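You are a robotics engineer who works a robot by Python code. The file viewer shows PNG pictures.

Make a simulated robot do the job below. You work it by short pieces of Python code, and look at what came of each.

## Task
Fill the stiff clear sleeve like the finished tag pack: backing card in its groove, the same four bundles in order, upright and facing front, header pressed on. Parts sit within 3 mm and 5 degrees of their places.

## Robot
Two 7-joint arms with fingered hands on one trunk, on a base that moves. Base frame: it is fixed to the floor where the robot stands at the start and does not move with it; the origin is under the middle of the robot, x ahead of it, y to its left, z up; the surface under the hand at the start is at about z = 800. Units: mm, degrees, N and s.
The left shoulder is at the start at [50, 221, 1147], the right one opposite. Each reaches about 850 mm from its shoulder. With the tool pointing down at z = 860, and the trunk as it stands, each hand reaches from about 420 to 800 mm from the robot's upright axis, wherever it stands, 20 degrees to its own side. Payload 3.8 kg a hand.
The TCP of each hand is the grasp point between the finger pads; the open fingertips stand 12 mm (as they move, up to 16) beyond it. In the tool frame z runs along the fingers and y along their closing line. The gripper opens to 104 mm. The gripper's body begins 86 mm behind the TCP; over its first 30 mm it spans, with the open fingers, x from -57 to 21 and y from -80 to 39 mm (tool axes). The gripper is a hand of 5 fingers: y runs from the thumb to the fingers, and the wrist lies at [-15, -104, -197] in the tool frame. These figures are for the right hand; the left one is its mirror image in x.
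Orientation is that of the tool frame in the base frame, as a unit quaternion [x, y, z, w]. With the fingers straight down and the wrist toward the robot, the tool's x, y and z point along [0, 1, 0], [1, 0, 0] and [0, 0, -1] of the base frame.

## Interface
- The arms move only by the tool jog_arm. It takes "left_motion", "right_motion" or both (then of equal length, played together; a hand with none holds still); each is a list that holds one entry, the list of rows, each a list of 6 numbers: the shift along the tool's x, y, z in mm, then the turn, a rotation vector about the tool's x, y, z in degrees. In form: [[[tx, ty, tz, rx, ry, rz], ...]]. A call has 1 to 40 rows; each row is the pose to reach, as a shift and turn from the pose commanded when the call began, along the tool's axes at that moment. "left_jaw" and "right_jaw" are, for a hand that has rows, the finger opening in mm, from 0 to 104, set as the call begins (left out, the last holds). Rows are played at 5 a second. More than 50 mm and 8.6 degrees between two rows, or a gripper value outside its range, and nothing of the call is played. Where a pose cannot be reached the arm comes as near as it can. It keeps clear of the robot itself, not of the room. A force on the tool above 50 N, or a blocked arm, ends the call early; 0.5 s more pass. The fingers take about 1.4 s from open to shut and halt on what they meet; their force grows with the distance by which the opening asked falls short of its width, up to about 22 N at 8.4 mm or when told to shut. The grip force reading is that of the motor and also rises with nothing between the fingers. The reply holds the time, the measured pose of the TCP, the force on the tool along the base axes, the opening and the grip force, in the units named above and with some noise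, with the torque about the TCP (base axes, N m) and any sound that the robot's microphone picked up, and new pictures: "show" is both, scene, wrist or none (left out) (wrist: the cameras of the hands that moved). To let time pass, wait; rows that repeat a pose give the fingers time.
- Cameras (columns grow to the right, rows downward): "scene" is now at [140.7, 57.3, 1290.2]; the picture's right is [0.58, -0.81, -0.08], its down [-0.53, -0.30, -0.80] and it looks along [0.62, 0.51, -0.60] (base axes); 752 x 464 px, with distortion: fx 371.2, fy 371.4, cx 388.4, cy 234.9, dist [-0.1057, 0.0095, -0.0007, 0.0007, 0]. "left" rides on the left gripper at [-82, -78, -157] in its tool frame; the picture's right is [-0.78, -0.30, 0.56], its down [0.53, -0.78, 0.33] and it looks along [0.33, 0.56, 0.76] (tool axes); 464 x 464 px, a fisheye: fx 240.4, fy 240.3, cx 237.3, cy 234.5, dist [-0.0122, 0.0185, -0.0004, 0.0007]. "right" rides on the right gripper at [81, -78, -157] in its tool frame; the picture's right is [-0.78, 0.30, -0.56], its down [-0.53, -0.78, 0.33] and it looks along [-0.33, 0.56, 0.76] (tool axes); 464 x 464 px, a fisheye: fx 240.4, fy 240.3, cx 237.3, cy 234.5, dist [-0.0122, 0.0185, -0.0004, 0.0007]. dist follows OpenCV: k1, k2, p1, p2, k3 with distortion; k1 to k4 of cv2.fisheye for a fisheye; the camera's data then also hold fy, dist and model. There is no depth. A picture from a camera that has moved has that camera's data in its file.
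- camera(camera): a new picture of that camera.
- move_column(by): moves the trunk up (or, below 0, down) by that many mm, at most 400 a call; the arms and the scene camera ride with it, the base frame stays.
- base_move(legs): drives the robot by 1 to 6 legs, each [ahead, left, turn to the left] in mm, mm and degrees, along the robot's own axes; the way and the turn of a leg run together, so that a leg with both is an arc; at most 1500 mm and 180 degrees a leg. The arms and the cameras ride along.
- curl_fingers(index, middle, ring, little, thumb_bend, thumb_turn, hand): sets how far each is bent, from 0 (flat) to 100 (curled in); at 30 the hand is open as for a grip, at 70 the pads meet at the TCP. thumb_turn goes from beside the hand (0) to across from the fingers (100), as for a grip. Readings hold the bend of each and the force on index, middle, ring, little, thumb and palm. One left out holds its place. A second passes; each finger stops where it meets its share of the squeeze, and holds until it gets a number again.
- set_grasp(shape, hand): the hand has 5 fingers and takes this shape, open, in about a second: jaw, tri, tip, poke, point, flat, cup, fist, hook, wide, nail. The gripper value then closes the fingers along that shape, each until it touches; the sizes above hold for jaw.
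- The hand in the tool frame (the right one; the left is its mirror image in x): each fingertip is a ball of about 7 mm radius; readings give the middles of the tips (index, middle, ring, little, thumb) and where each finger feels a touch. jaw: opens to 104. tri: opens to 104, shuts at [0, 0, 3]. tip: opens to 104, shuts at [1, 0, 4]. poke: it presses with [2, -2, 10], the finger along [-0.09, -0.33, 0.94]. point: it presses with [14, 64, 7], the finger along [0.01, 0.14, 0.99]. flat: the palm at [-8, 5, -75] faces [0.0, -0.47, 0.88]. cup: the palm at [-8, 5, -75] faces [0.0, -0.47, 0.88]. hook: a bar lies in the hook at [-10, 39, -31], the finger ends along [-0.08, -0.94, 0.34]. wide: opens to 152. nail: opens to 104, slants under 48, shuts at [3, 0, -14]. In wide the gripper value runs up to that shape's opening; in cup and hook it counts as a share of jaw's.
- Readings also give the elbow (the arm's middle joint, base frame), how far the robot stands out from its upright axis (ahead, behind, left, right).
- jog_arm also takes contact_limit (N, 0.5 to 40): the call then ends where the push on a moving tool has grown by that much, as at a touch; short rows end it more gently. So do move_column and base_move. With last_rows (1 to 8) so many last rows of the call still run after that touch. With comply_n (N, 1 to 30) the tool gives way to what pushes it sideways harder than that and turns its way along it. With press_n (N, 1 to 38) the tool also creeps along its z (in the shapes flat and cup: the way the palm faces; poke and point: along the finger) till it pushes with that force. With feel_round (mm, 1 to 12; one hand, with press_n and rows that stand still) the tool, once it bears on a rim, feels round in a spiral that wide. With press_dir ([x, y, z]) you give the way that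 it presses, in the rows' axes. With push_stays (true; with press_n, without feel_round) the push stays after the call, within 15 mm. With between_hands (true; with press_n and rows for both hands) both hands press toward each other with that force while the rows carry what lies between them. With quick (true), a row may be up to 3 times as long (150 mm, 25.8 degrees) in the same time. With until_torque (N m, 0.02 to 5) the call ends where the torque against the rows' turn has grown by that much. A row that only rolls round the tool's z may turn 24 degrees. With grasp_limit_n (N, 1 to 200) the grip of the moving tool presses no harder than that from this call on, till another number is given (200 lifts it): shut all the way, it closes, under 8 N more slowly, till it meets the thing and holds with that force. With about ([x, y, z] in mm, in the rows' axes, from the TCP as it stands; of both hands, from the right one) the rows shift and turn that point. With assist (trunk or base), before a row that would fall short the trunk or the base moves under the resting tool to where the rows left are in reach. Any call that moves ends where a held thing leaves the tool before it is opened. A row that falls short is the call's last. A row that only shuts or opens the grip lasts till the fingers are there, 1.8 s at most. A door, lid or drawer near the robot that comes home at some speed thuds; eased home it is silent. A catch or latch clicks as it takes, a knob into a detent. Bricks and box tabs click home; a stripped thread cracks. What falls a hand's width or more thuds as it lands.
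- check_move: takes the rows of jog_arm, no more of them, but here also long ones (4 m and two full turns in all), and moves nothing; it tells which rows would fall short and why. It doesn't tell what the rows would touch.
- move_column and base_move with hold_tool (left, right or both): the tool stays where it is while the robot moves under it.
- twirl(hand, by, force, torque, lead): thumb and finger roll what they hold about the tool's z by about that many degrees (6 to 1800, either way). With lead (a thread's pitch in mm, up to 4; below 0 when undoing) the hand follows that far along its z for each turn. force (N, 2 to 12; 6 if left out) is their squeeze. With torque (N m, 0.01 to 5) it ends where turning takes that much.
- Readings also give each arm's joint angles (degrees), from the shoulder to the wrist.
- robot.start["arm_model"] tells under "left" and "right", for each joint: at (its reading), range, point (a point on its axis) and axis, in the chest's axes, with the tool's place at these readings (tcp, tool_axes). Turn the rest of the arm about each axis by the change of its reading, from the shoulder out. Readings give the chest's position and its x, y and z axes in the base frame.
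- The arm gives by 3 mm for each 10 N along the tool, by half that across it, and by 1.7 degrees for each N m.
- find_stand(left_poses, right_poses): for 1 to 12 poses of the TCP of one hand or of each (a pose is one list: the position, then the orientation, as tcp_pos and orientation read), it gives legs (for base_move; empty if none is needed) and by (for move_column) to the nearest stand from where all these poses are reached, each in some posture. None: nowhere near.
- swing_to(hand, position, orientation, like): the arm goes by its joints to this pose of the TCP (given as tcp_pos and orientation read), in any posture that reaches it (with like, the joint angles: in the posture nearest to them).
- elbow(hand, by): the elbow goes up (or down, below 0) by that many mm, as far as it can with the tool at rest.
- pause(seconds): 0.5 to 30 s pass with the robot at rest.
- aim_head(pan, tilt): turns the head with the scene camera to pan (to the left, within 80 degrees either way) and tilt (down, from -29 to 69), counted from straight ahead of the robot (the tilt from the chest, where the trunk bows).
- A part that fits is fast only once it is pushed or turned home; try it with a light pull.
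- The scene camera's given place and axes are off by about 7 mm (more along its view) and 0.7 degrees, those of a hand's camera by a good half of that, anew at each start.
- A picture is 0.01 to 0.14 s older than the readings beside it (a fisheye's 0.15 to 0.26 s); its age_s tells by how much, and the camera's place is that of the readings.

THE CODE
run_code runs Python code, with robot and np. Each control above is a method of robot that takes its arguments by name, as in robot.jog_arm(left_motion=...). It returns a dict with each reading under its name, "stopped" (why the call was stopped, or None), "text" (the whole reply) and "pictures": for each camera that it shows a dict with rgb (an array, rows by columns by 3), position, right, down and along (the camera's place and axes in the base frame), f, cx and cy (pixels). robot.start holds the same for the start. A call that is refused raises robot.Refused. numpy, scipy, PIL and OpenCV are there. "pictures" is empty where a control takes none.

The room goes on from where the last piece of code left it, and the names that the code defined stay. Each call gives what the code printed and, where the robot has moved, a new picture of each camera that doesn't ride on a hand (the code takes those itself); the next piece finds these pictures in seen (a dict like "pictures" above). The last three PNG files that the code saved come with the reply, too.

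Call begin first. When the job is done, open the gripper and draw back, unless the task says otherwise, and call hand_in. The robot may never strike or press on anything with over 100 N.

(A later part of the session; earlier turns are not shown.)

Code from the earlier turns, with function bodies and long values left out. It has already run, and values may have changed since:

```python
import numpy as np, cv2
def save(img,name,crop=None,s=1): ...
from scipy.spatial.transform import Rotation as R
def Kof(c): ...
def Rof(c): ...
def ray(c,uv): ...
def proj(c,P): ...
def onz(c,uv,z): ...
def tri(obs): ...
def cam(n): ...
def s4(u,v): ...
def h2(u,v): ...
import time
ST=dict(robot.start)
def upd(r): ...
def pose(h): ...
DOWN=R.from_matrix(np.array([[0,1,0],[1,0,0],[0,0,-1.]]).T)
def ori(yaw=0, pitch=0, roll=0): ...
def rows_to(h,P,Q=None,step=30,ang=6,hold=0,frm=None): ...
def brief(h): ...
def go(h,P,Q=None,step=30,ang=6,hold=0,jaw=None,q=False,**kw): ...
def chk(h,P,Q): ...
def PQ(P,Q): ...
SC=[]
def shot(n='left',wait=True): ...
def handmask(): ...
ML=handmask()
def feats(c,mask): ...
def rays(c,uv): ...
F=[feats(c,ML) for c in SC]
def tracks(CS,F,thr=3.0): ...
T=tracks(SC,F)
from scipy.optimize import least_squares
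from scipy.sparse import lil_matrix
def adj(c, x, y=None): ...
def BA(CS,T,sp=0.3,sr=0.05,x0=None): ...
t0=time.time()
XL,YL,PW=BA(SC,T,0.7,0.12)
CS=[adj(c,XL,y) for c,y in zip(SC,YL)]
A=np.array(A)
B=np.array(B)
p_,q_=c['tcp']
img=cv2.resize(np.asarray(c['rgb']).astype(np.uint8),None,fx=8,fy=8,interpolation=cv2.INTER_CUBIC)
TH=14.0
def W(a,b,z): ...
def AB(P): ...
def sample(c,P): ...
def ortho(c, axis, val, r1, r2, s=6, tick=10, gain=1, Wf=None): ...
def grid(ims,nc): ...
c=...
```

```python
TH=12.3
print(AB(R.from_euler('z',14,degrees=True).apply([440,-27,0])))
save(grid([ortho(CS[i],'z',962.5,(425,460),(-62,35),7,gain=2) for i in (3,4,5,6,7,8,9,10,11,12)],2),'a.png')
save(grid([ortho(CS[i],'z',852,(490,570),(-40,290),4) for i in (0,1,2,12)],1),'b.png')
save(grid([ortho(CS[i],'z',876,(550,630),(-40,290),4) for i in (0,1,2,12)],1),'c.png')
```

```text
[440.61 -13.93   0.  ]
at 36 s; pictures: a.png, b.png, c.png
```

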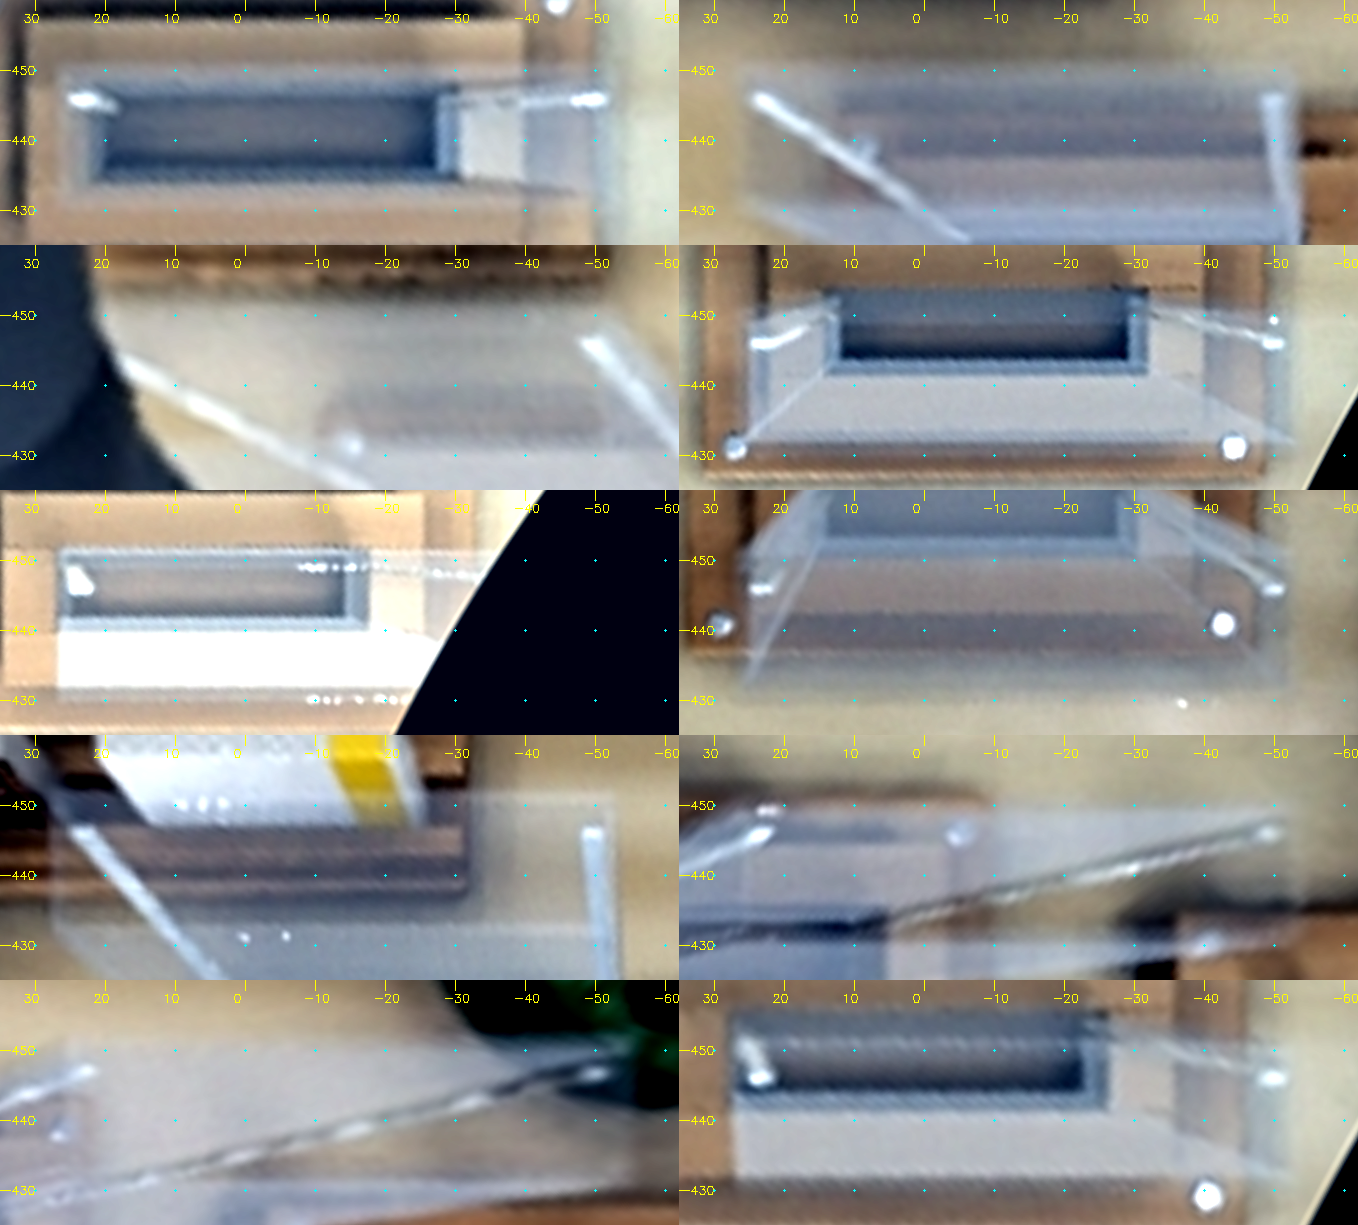

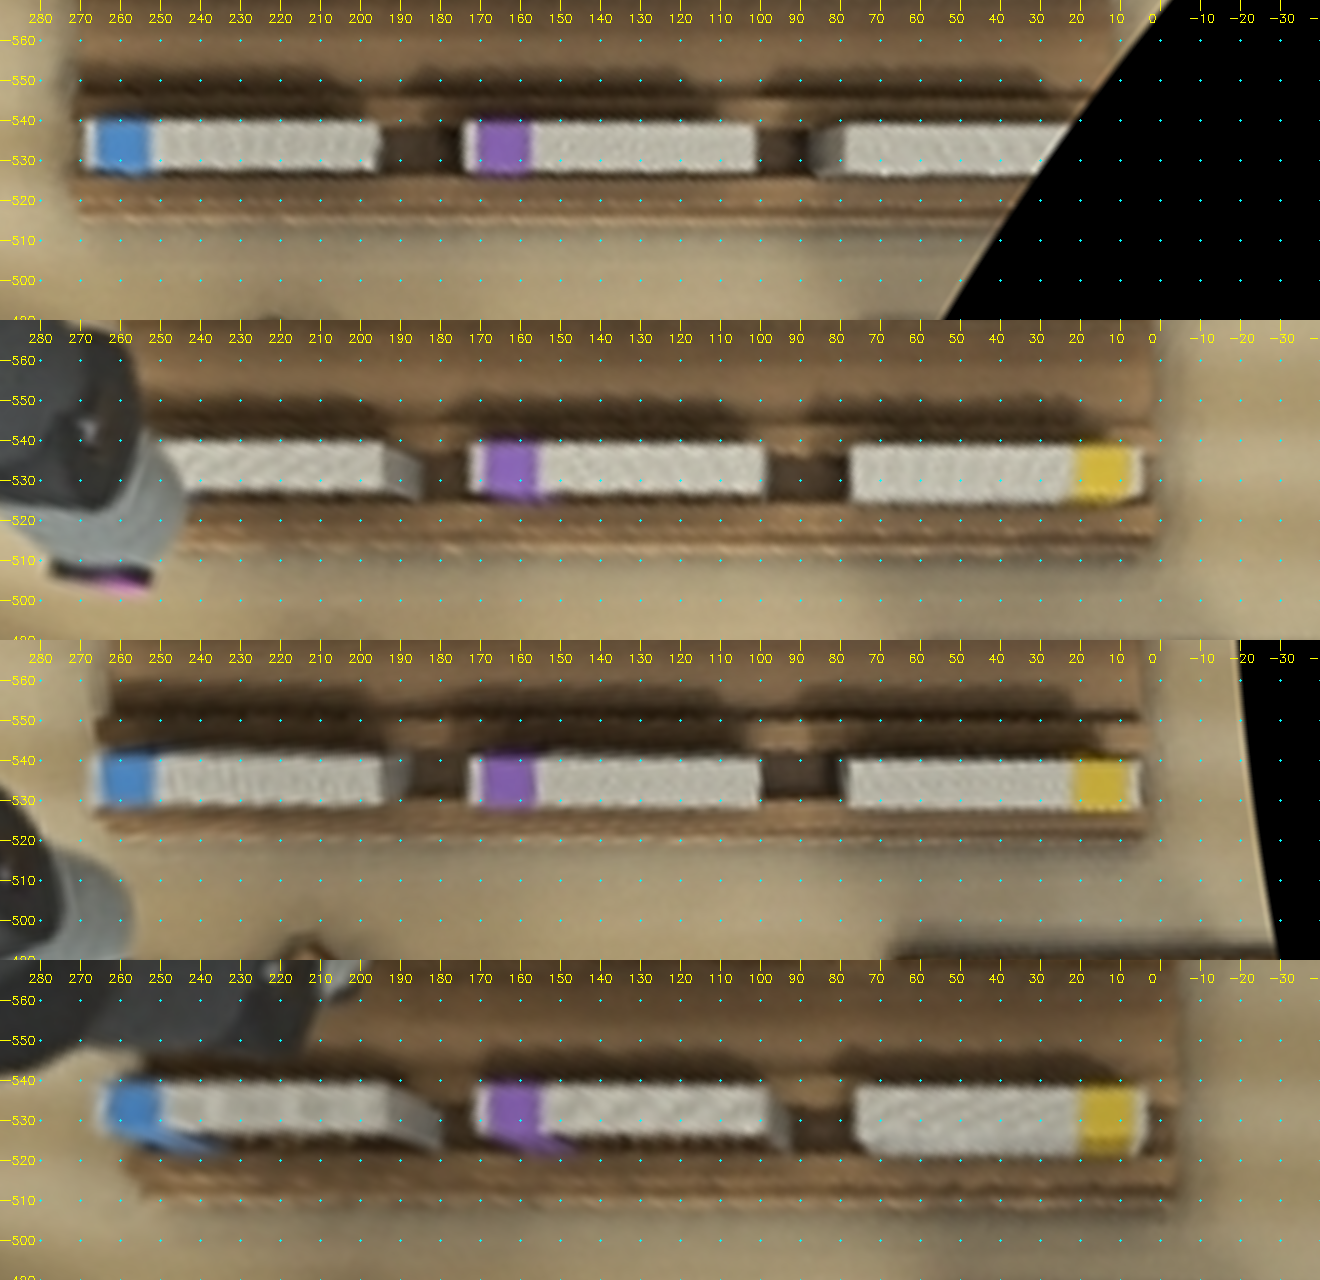

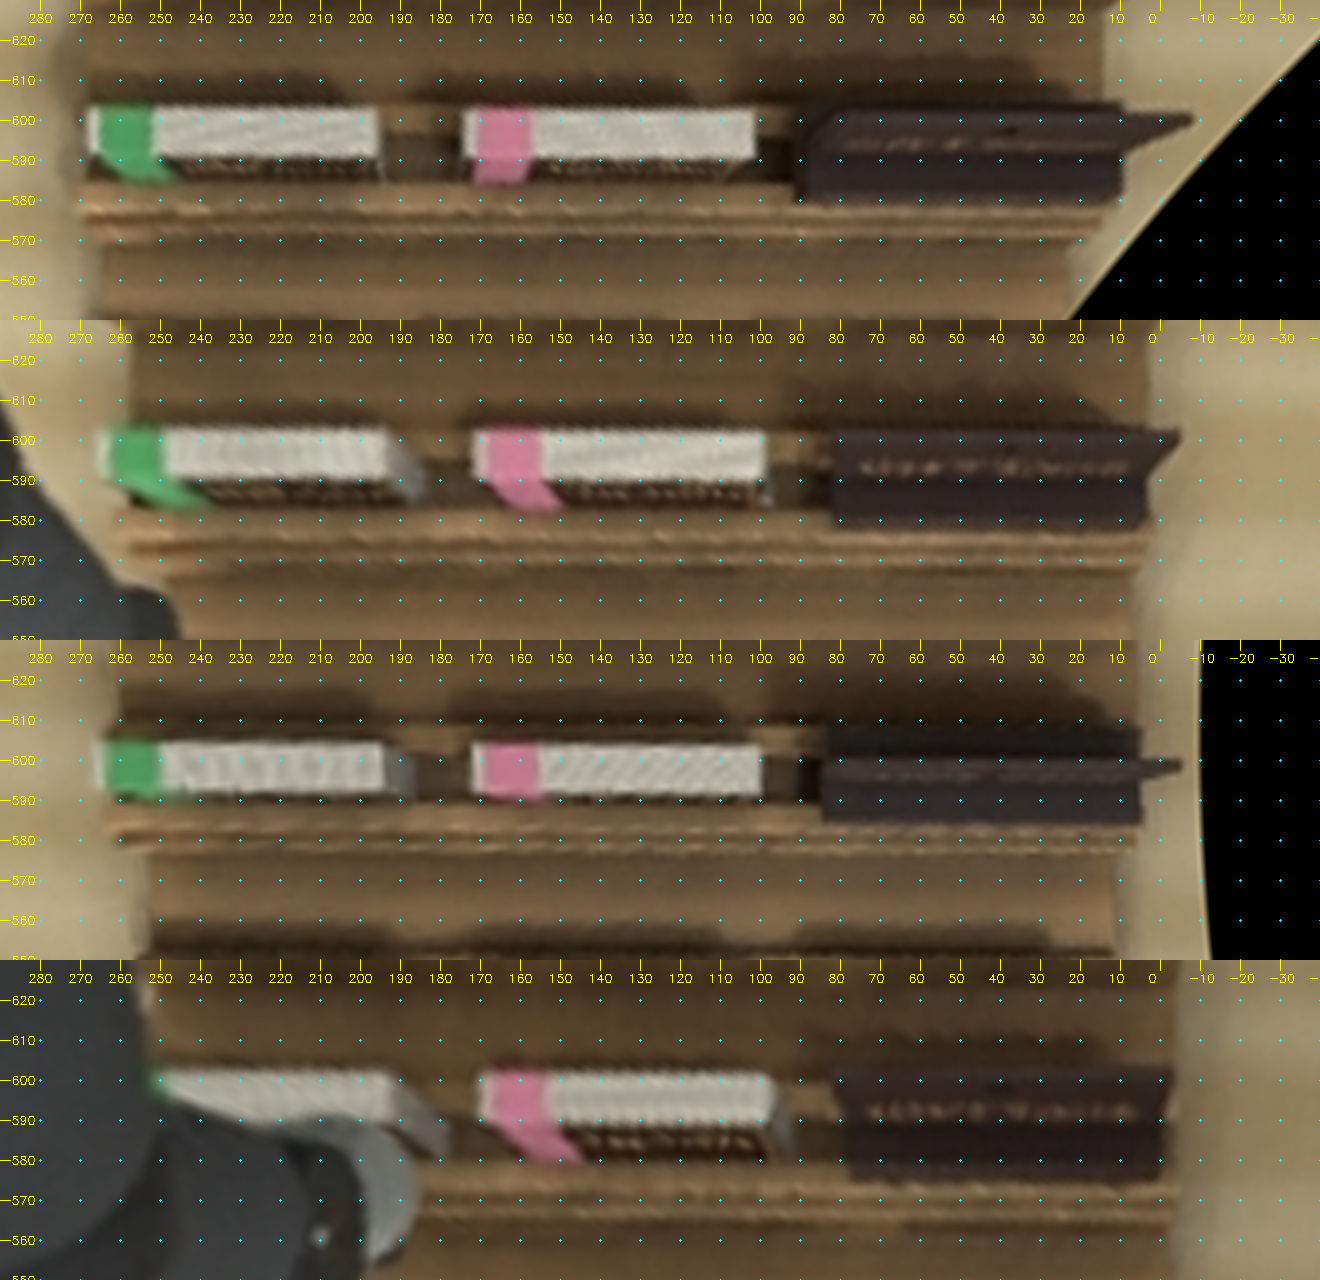

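```python
def pos(h): return AB(pose(h)[0])
def O(yaw=0,pitch=0,roll=0):
    return R.from_euler('z',TH+yaw,degrees=True)*R.from_euler('x',roll,degrees=True)*R.from_euler('y',-pitch,degrees=True)*DOWN
def eul(q):
    e=(q*DOWN.inv()).as_euler('ZXY',degrees=True); return np.array([e[0]-TH,-e[2],e[1]])
def brief(h):
    p,q=pose(h)
    print(h,'abz',AB(p),'yaw,pitch,roll',eul(q),'Fabz',AB(ST[h+'_ft_force']),'T',AB(ST[h+'_torque']),'w',ST[h+'_gripper_width'],'gf',ST[h+'_gripper_force'],'ff',ST[h+'_finger forces'],'stop',ST['stopped'])
def G(h,abz,Q=None,**kw): return go(h,W(*abz),Q,**kw)
DESC=[]
def locate(c,X=None,mask=None,pr=(0.7,0.12),verbose=True):
    # refine a picture's pose against the map
    c0=adj(c,XL if X is None else X)
    uv,d,_=feats(c,ML if mask is None else mask)
    pu=proj(c0,MAPP); pairs=[]
    D=np.linalg.norm(d[:,None,:].astype(np.float32)-MAPD[None],axis=2) if False else np.sqrt(np.maximum(0,(d**2).sum(1)[:,None]+(MAPD**2).sum(1)[None]-2*d@MAPD.T))
    pd=np.linalg.norm(uv[:,None]-pu[None],axis=2)
    D[pd>(4 if pr[0]<2 else 12)]=1e9
    j=D.argmin(1); ok=D[np.arange(len(j)),j]<260
    U=uv[ok];P=MAPP[j[ok]]
    f=lambda y:np.r_[((proj(adj(c0,y),P)-U)/0.25).ravel(),y/np.array([pr[0]]*3+[pr[1]]*3)]
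    s=least_squares(f,np.zeros(6),loss='cauchy')
    if verbose: print('locate n',len(U),'med',round(np.median(np.abs(s.fun[:-6]))*.25,2) if len(U) else None,'y',s.x)
    return adj(c0,s.x)
def buildmap(T,PW,F):
    P=[];D=[]
    for (p_,o),pw in zip(T,PW):
        for i,u in o:
            k=np.argmin(np.linalg.norm(F[i][0]-u,axis=1)); P.append(pw);D.append(F[i][1][k])
    return np.array(P),np.array(D)
MAPP,MAPD=buildmap(T,PW,F)
print(AB([338.74,356.74,1003.85]))
G('left',(510,95,1000),O(),jaw=4)
for P in [(510,95,920),(510,95,890)]:
    G('left',P,O(),step=15,contact_limit=5); print(ST['left_elbow'])
    SC.append(shot()); CS.append(locate(SC[-1])); print(AB(CS[-1]['position']))
save(SC[-1],'a.png',None,2)
save(grid([ortho(CS[i],'z',963.5,(422,460),(-62,35),12,gain=2) for i in (-2,-1)],1),'b.png')
```

```text
[ 406.96  276.39 1003.85]
left abz [ 509.92   94.44 1000.4 ] yaw,pitch,roll [0.04 0.2  0.3 ] Fabz [-0.34 -0.13  0.6 ] T [-0.   -0.01  0.06] w 7.0 gf 9.5 ff [0.0, 0.0, 0.0, 0.1, 0.1, 0.0] stop None
left abz [508.25  96.64 920.1 ] yaw,pitch,roll [0.04 0.2  0.3 ] Fabz [-0.55 -0.19  0.  ] T [ 0.02 -0.02 -0.04] w 3.8 gf 0.0 ff [0.0, 0.0, 0.0, 0.1, 0.1, 0.1] stop None
[161.5, 447.3, 1122.6]
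locate n 128 med 0.34 y [ 0.63 -0.34 -0.97  0.01  0.04  0.03]
[ 436.18   20.88 1074.2 ]
left abz [511.38  95.96 889.2 ] yaw,pitch,roll [-0.44 -0.3  -0.54] Fabz [ 0.26  0.25 -0.5 ] T [-0.01 -0.02  0.  ] w 3.8 gf 0.0 ff [0.1, 0.1, 0.0, 0.1, 0.1, 0.1] stop None
[153.2, 441.0, 1111.9]
locate n 100 med 0.5 y [ 0.07  0.06  0.72  0.04 -0.12 -0.01]
[ 437.52   20.59 1044.59]
at 43 s; pictures: scene, a.png, b.png
```

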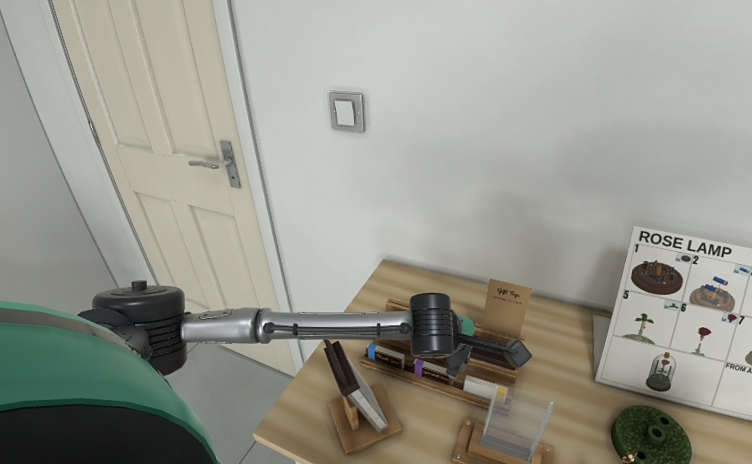

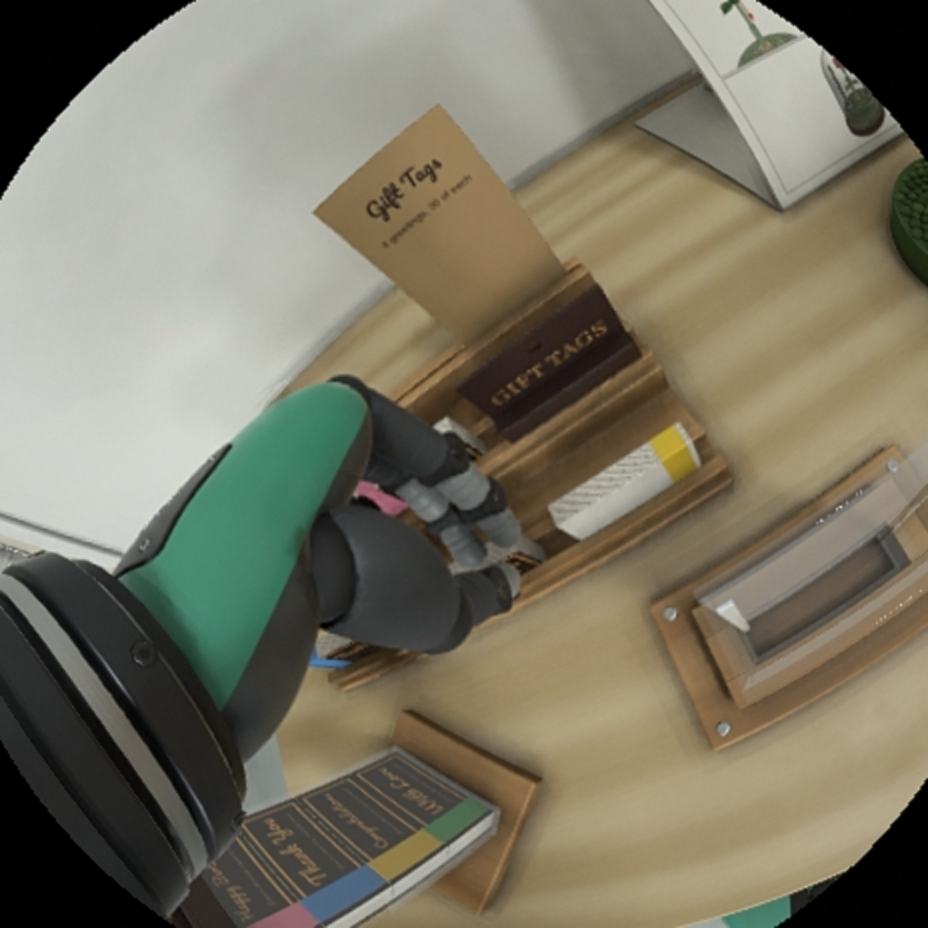

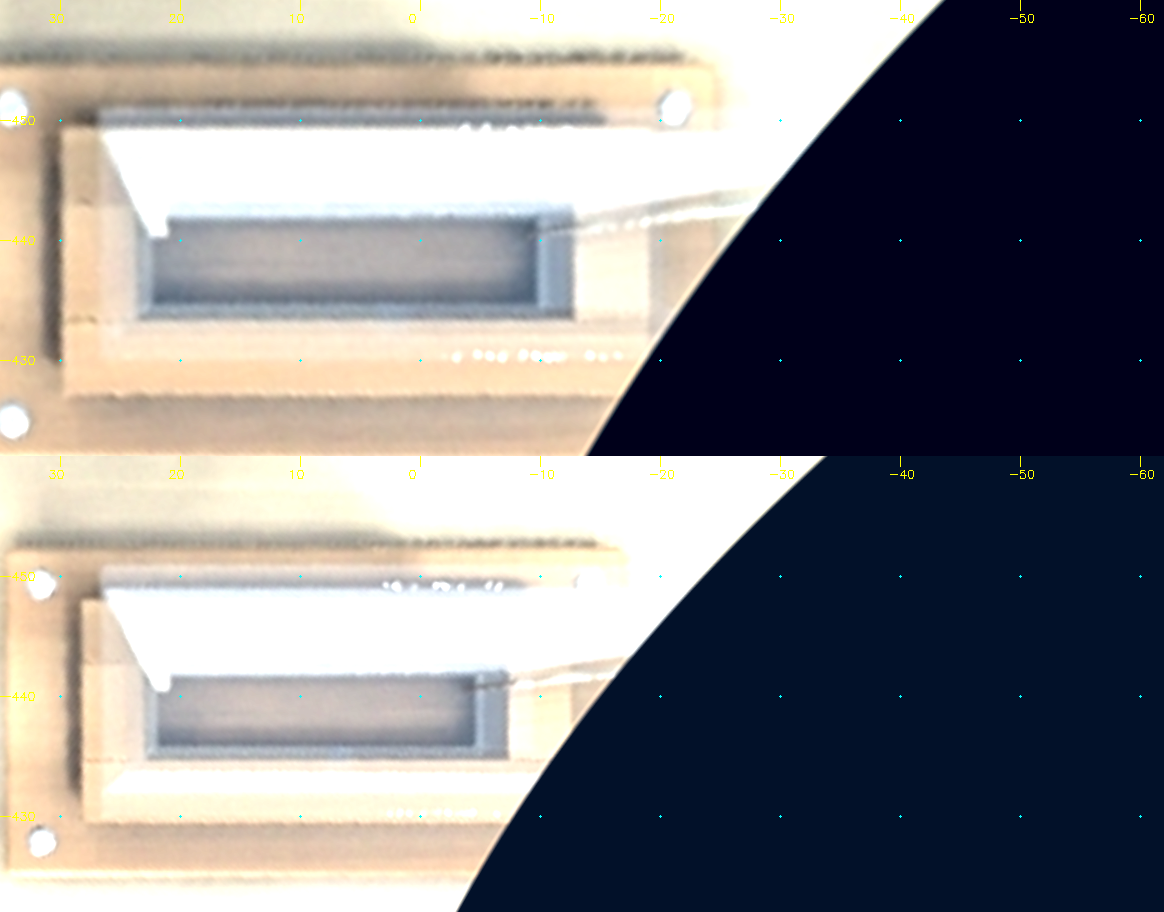

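```python
_ortho=ortho
def ortho(c,axis,val,r1,r2,s=6,tick=10,gain=1,Wf=None):
    Wf=Wf or W
    v=r1[1]-(np.arange(int((r1[1]-r1[0])*s))+.5)/s; h=r2[1]-(np.arange(int((r2[1]-r2[0])*s))+.5)/s
    H,V=np.meshgrid(h,v)
    P={'z':lambda:Wf(V,H,val),'a':lambda:Wf(val,H,V),'b':lambda:Wf(H,val,V)}[axis]()
    im=sample(c,P)
    if gain!=1:
        ok=im.max(2)>20; m=im[ok].mean(0) if ok.any() else 0; im=((im-m)*gain+128).clip(0,255).astype(np.uint8)
    im=np.ascontiguousarray(im)
    for t in np.arange(np.ceil(r1[0]/tick)*tick,r1[1],tick):
        y=int((r1[1]-t)*s); cv2.line(im,(0,y),(10,y),(255,255,0),1); cv2.putText(im,'%d'%t,(11,y+4),0,0.4,(255,255,0),1)
        for t2 in np.arange(np.ceil(r2[0]/tick)*tick,r2[1],tick):
            x=int((r2[1]-t2)*s); cv2.circle(im,(x,y),1,(0,255,255),-1)
    for t in np.arange(np.ceil(r2[0]/tick)*tick,r2[1],tick):
        x=int((r2[1]-t)*s); cv2.line(im,(x,0),(x,10),(255,255,0),1); cv2.putText(im,'%d'%t,(x-12,22),0,0.4,(255,255,0),1)
    return im
def shot(n='left',wait=True,k=4):
    if wait: upd(robot.pause(seconds=0.5))
    cs=[cam(n) for i in range(k)]
    c=cs[-1]; c['rgb']=np.mean([np.asarray(x['rgb'],float) for x in cs],0).round().astype(np.uint8)
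    c['tcp']=pose(n) if n!='scene' else None; c['name']=n; c['ST']=dict(ST); return c
for P,Q in [((515,65,895),O(-10)),((505,62,900),O(-25))]:
    G('left',P,Q,step=15,contact_limit=5); print(ST['left_elbow'])
    SC.append(shot()); CS.append(locate(SC[-1])); print(AB(CS[-1]['position']))
save(SC[-1],'a.png',None,2)
save(grid([ortho(CS[i],'z',963.5,(422,460),(-62,35),12,gain=2.5) for i in (-3,-2,-1)],1),'b.png')
```

```text
left abz [516.35  64.28 894.4 ] yaw,pitch,roll [-9.87  0.16 -0.  ] Fabz [-0.42  0.4  -1.2 ] T [0.   0.02 0.02] w 3.8 gf 0.0 ff [0.1, 0.0, 0.0, 0.1, 0.1, 0.0] stop None
[170.5, 433.0, 1110.7]
locate n 97 med 0.39 y [-0.01 -0.36  0.03 -0.01 -0.02 -0.07]
[ 430.85    1.77 1049.59]
left abz [506.14  60.67 899.3 ] yaw,pitch,roll [-24.8   -0.09   0.07] Fabz [ 0.23  0.56 -0.1 ] T [-0.03  0.03 -0.03] w 3.8 gf 0.0 ff [0.1, 0.1, 0.1, 0.0, 0.0, 0.0] stop None
[160.9, 446.7, 1129.6]
locate n 117 med 0.26 y [-0.15  1.03 -0.31  0.   -0.05  0.03]
[ 406.96   23.22 1054.76]
at 47 s; pictures: scene, a.png, b.png
```

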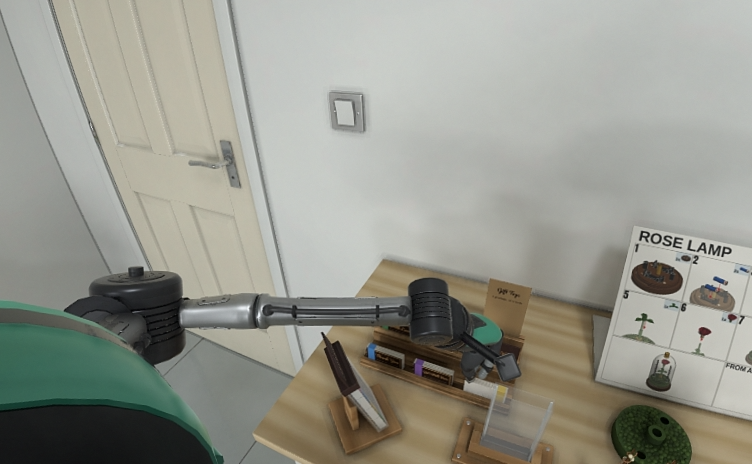

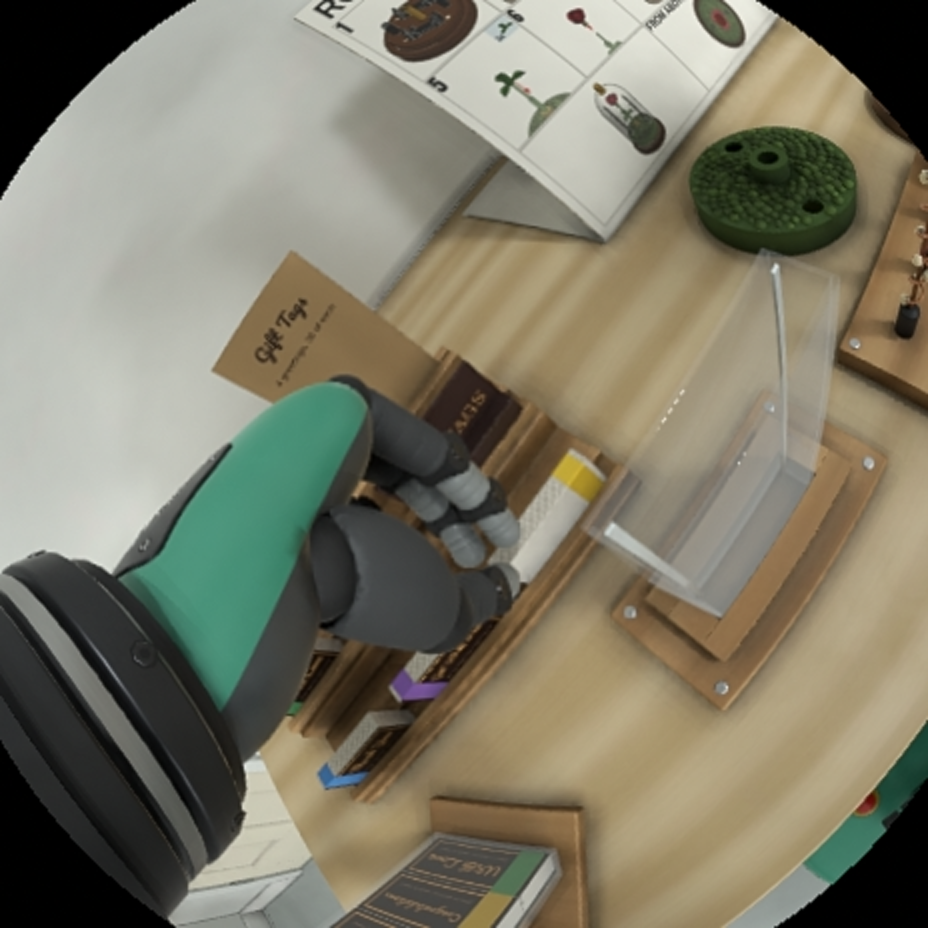

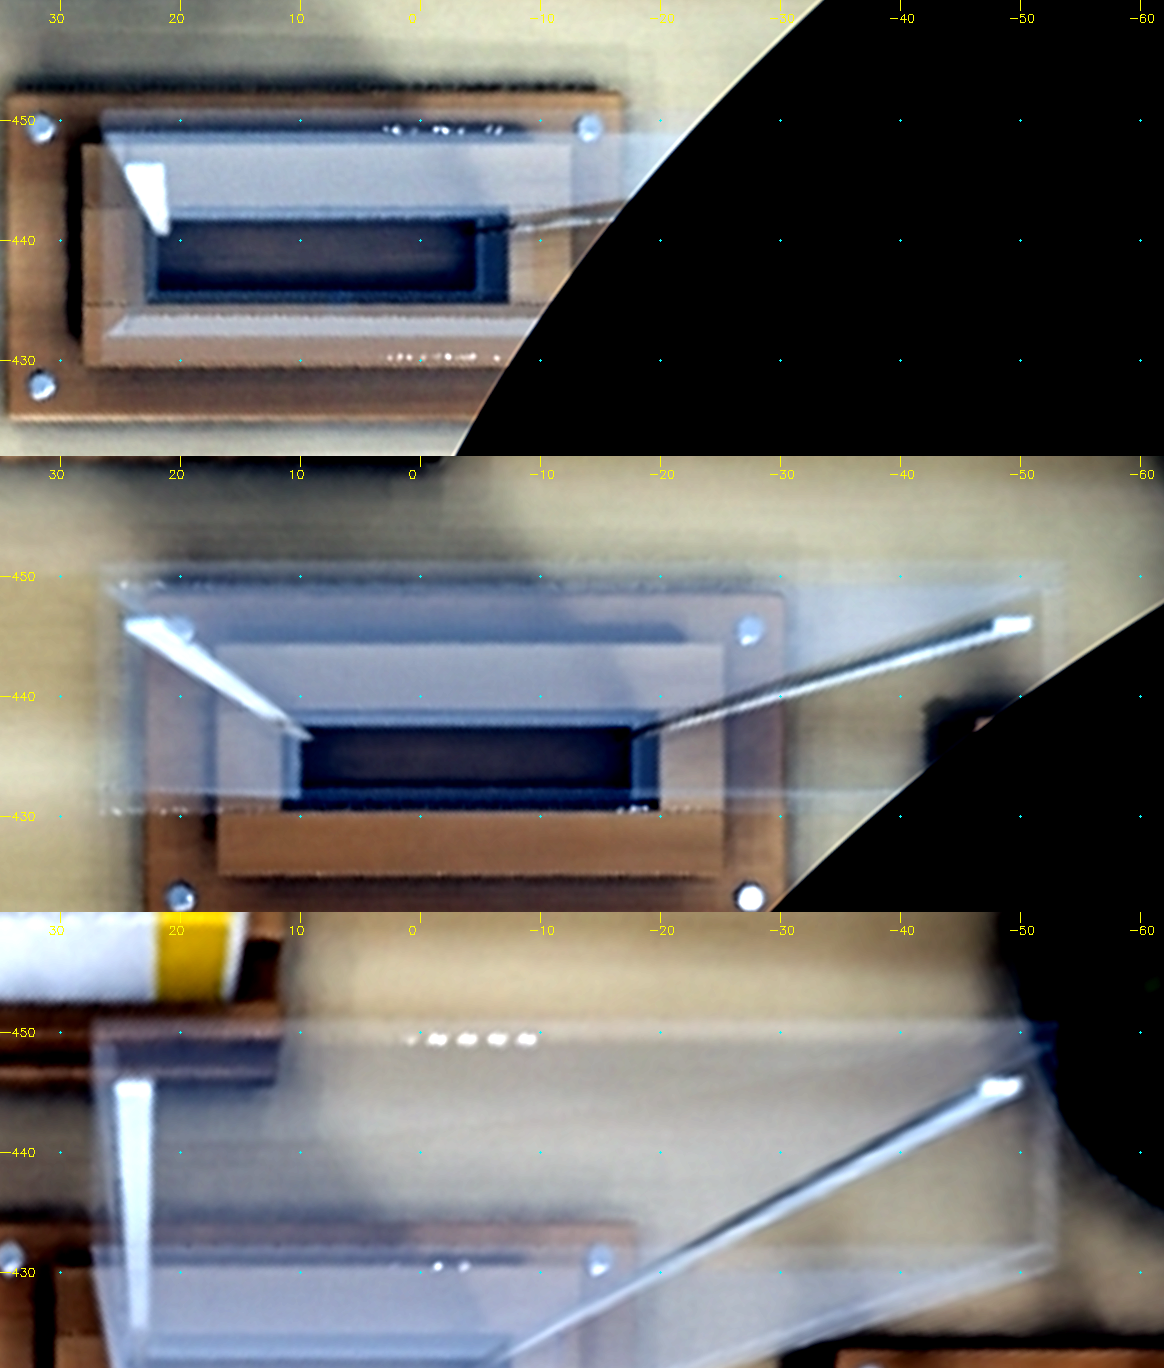

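```python
G('left',(510,70,1000),O())
def pt(c,axis,val,x1,x2):
    P={'z':W(x1,x2,val),'a':W(val,x2,x1),'b':W(x2,val,x1)}[axis]
    return (c,proj(c,P)[0])
def tri2(obs):
    P,e=tri(obs); return AB(P),e
save(grid([ortho(CS[i],'a',640,(860,1000),(-5,100),4) for i in (0,1,3,9,13,14)],3),'a.png')
save(grid([ortho(CS[i],'a',598,(830,910),(-10,100),5) for i in (4,9,13,14,15,3)],2),'b.png')
```

```text
left abz [ 509.67   70.75 1002.7 ] yaw,pitch,roll [ 0.2   0.05 -0.25] Fabz [ 0.55  0.19 -0.1 ] T [-0.04 -0.01 -0.01] w 3.8 gf 0.1 ff [0.0, 0.0, 0.0, 0.0, 0.1, 0.0] stop None
at 48 s; pictures: scene, a.png, b.png
```

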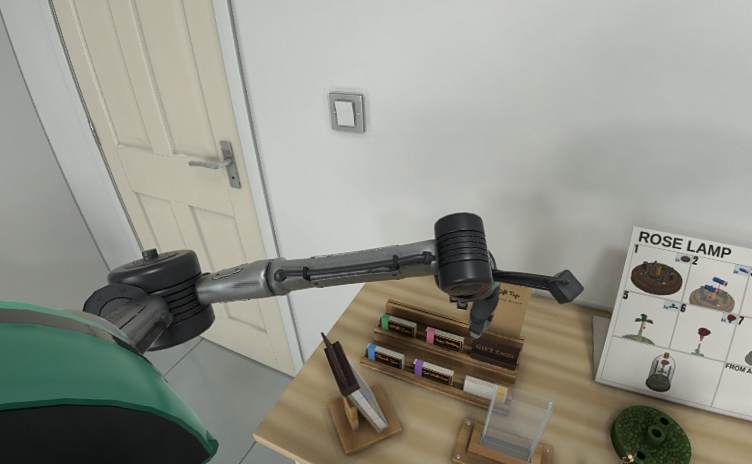

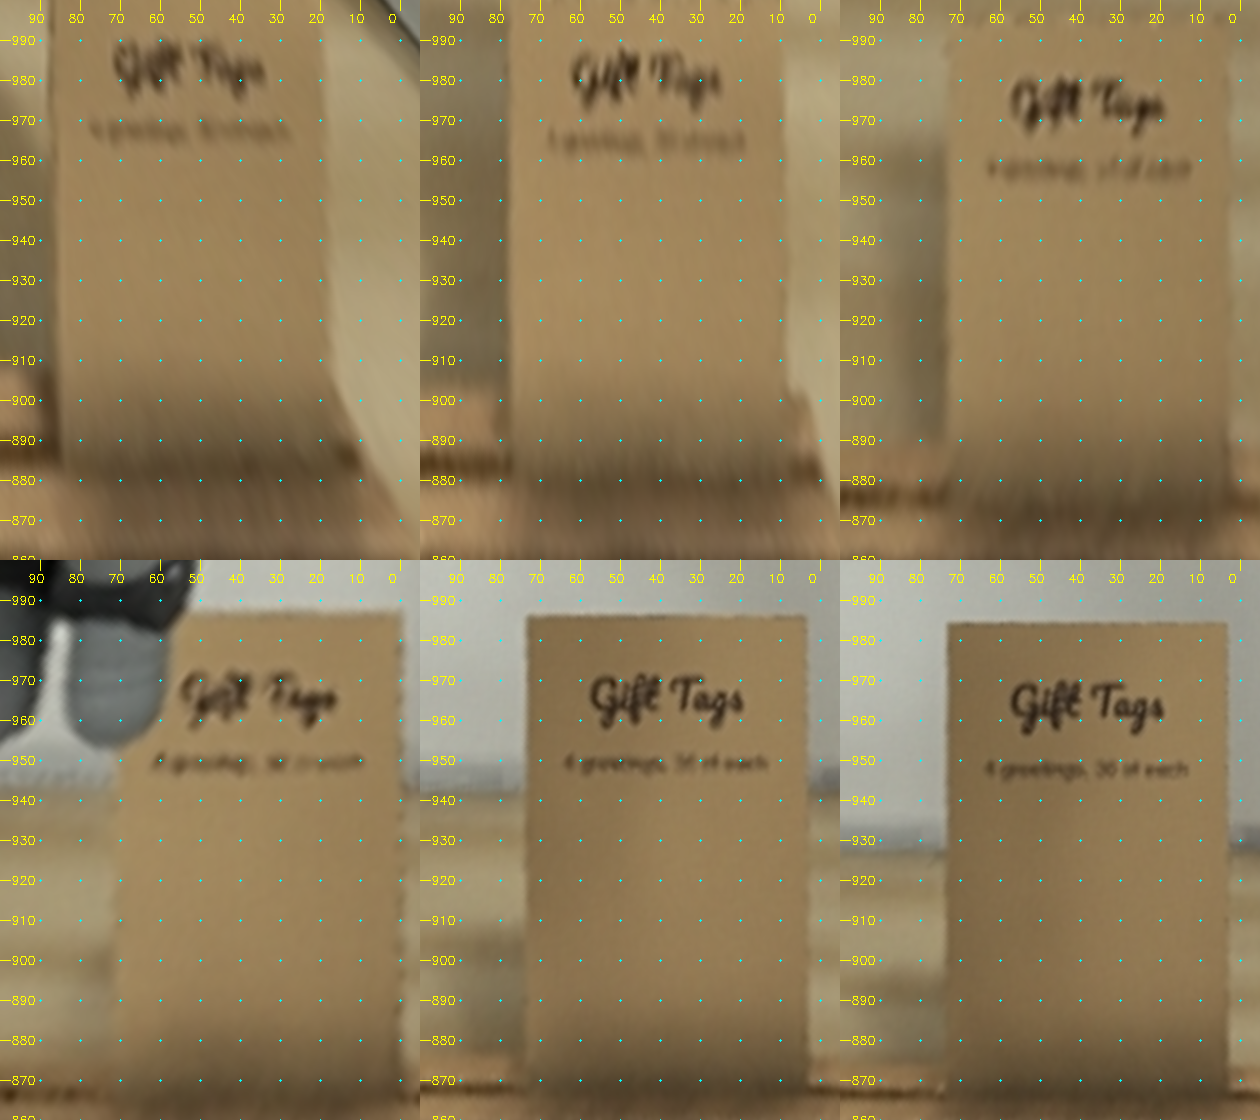

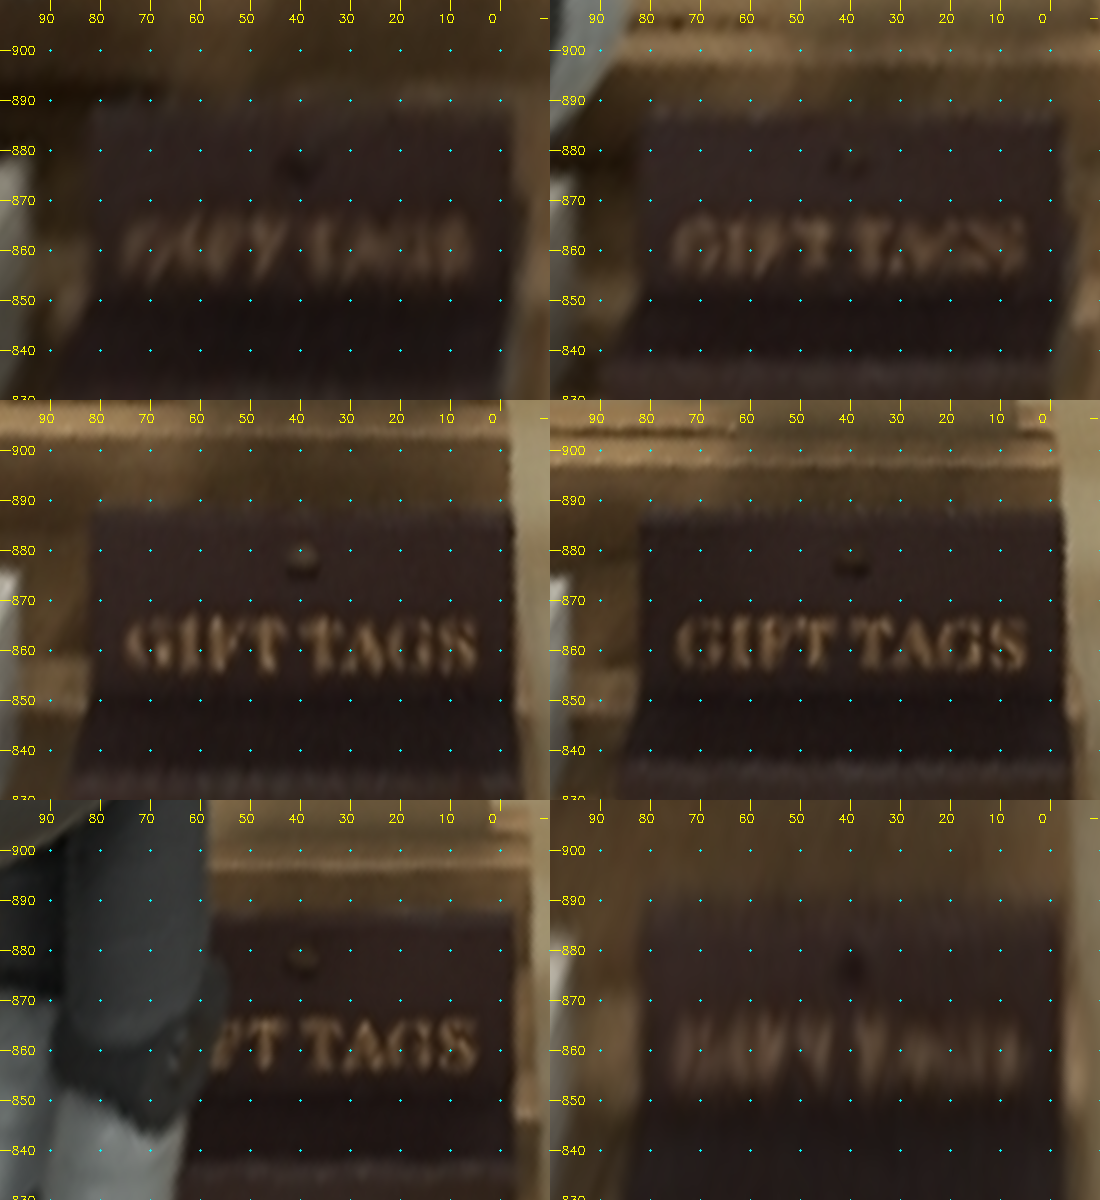

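```python
print(tri2([pt(CS[0],'a',640,981.5,52.3),pt(CS[1],'a',640,981,43.3),pt(CS[3],'a',640,974.3,38),pt(CS[13],'a',640,966,38.2),pt(CS[14],'a',640,964.3,38.2)]))
print(tri2([pt(CS[0],'a',640,967.3,52.3),pt(CS[1],'a',640,965,43.3),pt(CS[3],'a',640,957.7,38),pt(CS[13],'a',640,949.3,38.2),pt(CS[14],'a',640,947.7,38.2)]))
G('left',(560,110,1050),O())
for P,Q in [((660,130,1030),O(0,-15)),((620,300,1000),O(-10,-10,-30)),((620,330,950),O(-10,-10,-55))]:
    t=chk('left',W(*P),Q); print(t.split('\n')[0])
    if not t.startswith('every'): continue
    G('left',P,Q); print(ST['left_elbow'])
    SC.append(shot()); CS.append(locate(SC[-1])); print(len(CS)-1,AB(CS[-1]['position']))
    save(SC[-1],f's{len(CS)}.png',None,2)
```

```text
(array([652.31,  39.57, 959.2 ]), [[0.0, -0.8], [0.2, 0.2], [0.0, 0.1], [-0.1, 0.4], [-0.1, 0.4]])
(array([652.55,  39.43, 941.63]), [[-0.1, -0.1], [0.2, 0.1], [0.0, -0.1], [-0.1, 0.1], [-0.1, 0.1]])
left abz [ 559.76  110.39 1048.  ] yaw,pitch,roll [-0.37 -0.23  0.11] Fabz [-0.81 -0.44 -0.5 ] T [-0.03  0.01  0.01] w 3.8 gf 0.0 ff [0.1, 0.1, 0.1, 0.0, 0.1, 0.0] stop None
every row is in reach
left abz [ 658.06  129.79 1031.3 ] yaw,pitch,roll [ -0.19 -15.11   0.05] Fabz [0.14 0.17 0.8 ] T [-0.01 -0.02  0.  ] w 3.8 gf 0.1 ff [0.0, 0.0, 0.0, 0.0, 0.1, 0.1] stop None
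[260.7, 375.1, 1178.6]
locate n 57 med 0.45 y [-0.23  0.7  -0.02  0.02 -0.02  0.1 ]
17 [ 627.4    52.13 1198.77]
every row is in reach
left abz [ 623.1  302.3 1000.2] yaw,pitch,roll [-10.1   -9.49 -29.92] Fabz [-0.54  0.32 -0.3 ] T [0.   0.01 0.01] w 3.8 gf 0.0 ff [0.0, 0.0, 0.0, 0.0, 0.1, 0.0] stop None
[145.0, 468.1, 1158.6]
locate n 31 med 0.43 y [ 0.86 -0.78  0.34  0.04 -0.12  0.16]
18 [ 578.28  325.78 1182.11]
left hand would fall short: row 3 (row 3: the arm is stretched; short by 5.0 mm and 2.0 degrees; the last pose is in reach with the trunk moved by -150.0 mm; with assist the robot looks for a place from which the rows are in reach)
at 54 s; pictures: scene, s18.png, s19.png
```

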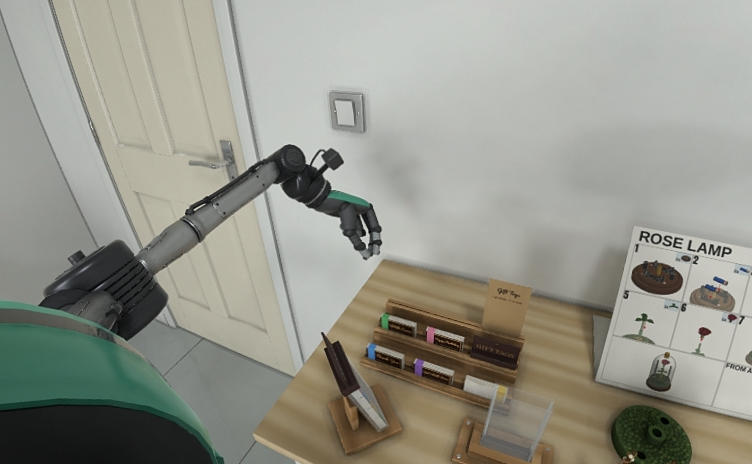

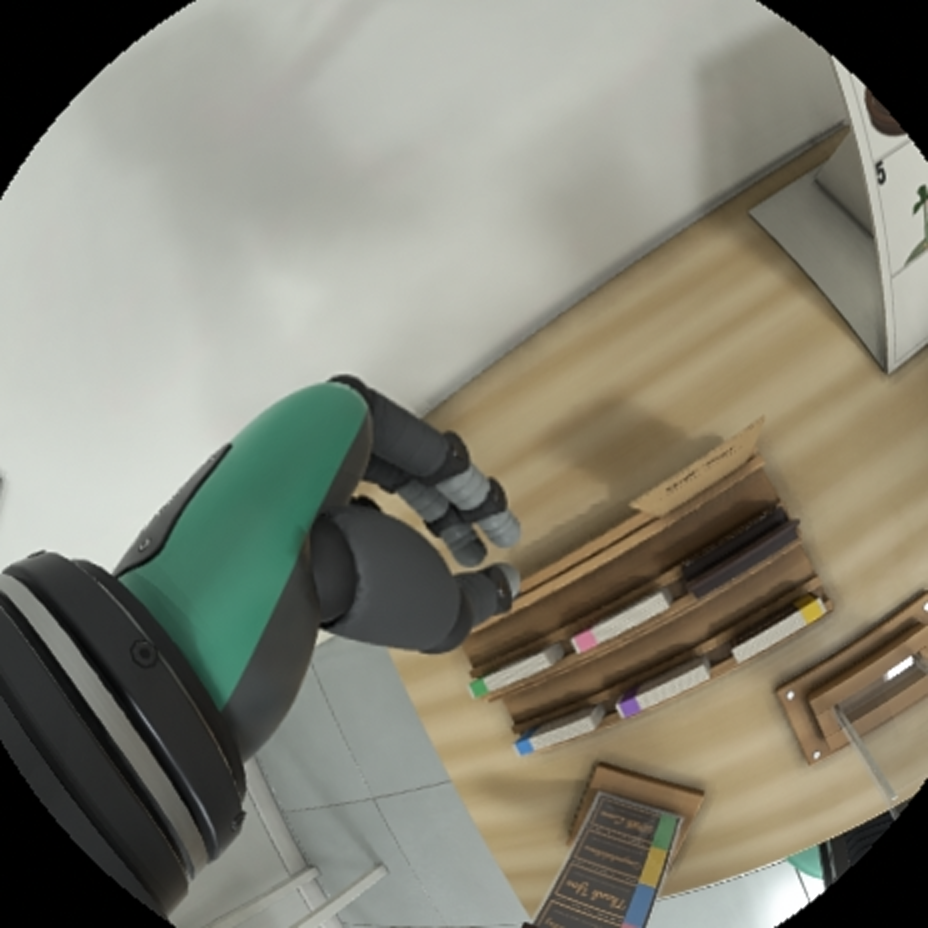

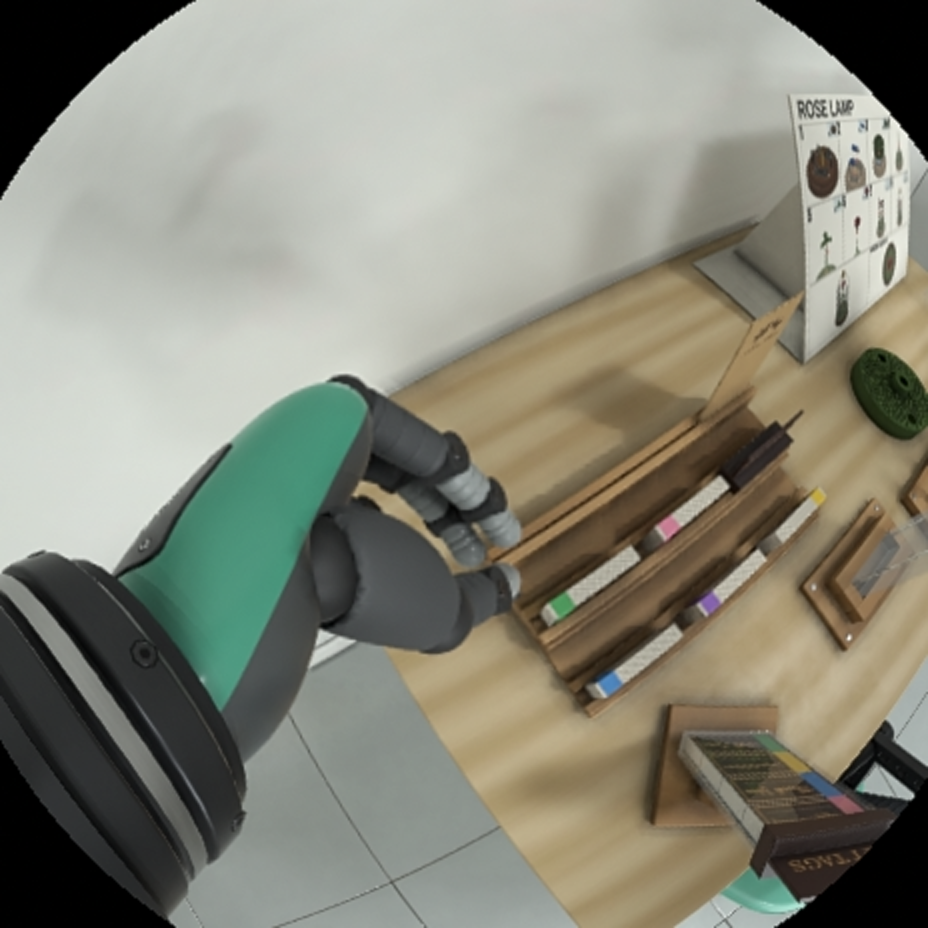

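```python
def jaw(h,w,n=4,**kw):
    r=upd(robot.jog_arm(**{h+'_motion':[[[0.]*6]*n],h+'_jaw':w},**kw)); return r
G('left',(640,150,1050),O())
for w in (2,12,26):
    jaw('left',w); print(ST['left_gripper_width'],ST['left_fingertips'])
G('left',(653,39.5,1010),O(),hold=1)
c=shot(); SC.append(c); CS.append(locate(c)); c=CS[-1]
# tool pose as seen by the camera
CT=A.mean(0)
def toolpose(c,CT_=None):
    ct=CT if CT_ is None else CT_
    q=R.from_matrix(Rof(c))*R.from_rotvec(np.radians(ct[3:])).inv()
    return c['position']-q.apply(ct[:3]),q
def tp(c):
    p_,q_=toolpose(c); print('by camera',AB(p_),eul(q_)); return AB(p_),q_
tp(c)
save(c,'a.png',None,2)
save(grid([ortho(CS[i],'a',652.3,(850,1000),(-10,90),4) for i in (13,14,17,19)],4),'b.png')
```

```text
left abz [ 638.68  147.02 1051.9 ] yaw,pitch,roll [ 0.04 -0.07  0.09] Fabz [-0.17  0.14  0.2 ] T [-0.03  0.01  0.01] w 3.8 gf 0.1 ff [0.1, 0.0, 0.1, 0.1, 0.1, 0.0] stop None
0.0 [[-5.8, 5.2, 4.3], [10.5, 3.0, 1.3], [23.4, -8.3, -61.4], [36.1, -7.8, -66.5], [0.8, 0.5, 0.7]]
11.6 [[-8.6, 12.7, 3.8], [9.5, 13.0, 4.1], [24.8, -6.5, -56.3], [36.4, -7.6, -61.8], [-0.8, -14.5, 3.5]]
24.5 [[-9.7, 18.8, 4.4], [9.4, 20.5, 3.4], [24.8, -6.5, -56.3], [36.4, -7.6, -61.8], [-0.7, -21.5, 3.4]]
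left abz [ 653.1   40.4 1008.2] yaw,pitch,roll [ 0.04 -0.23  0.11] Fabz [-0.78  0.17  0.  ] T [ 0.03  0.   -0.01] w 24.5 gf 0.1 ff [0.1, 0.0, 0.1, 0.0, 0.0, 0.0] stop None
locate n 76 med 0.26 y [-0.53  0.02  1.45  0.16  0.01 -0.07]
by camera [ 654.36   39.85 1007.98] [-0.01 -0.03 -0.02]
at 61 s; pictures: scene, a.png, b.png
```

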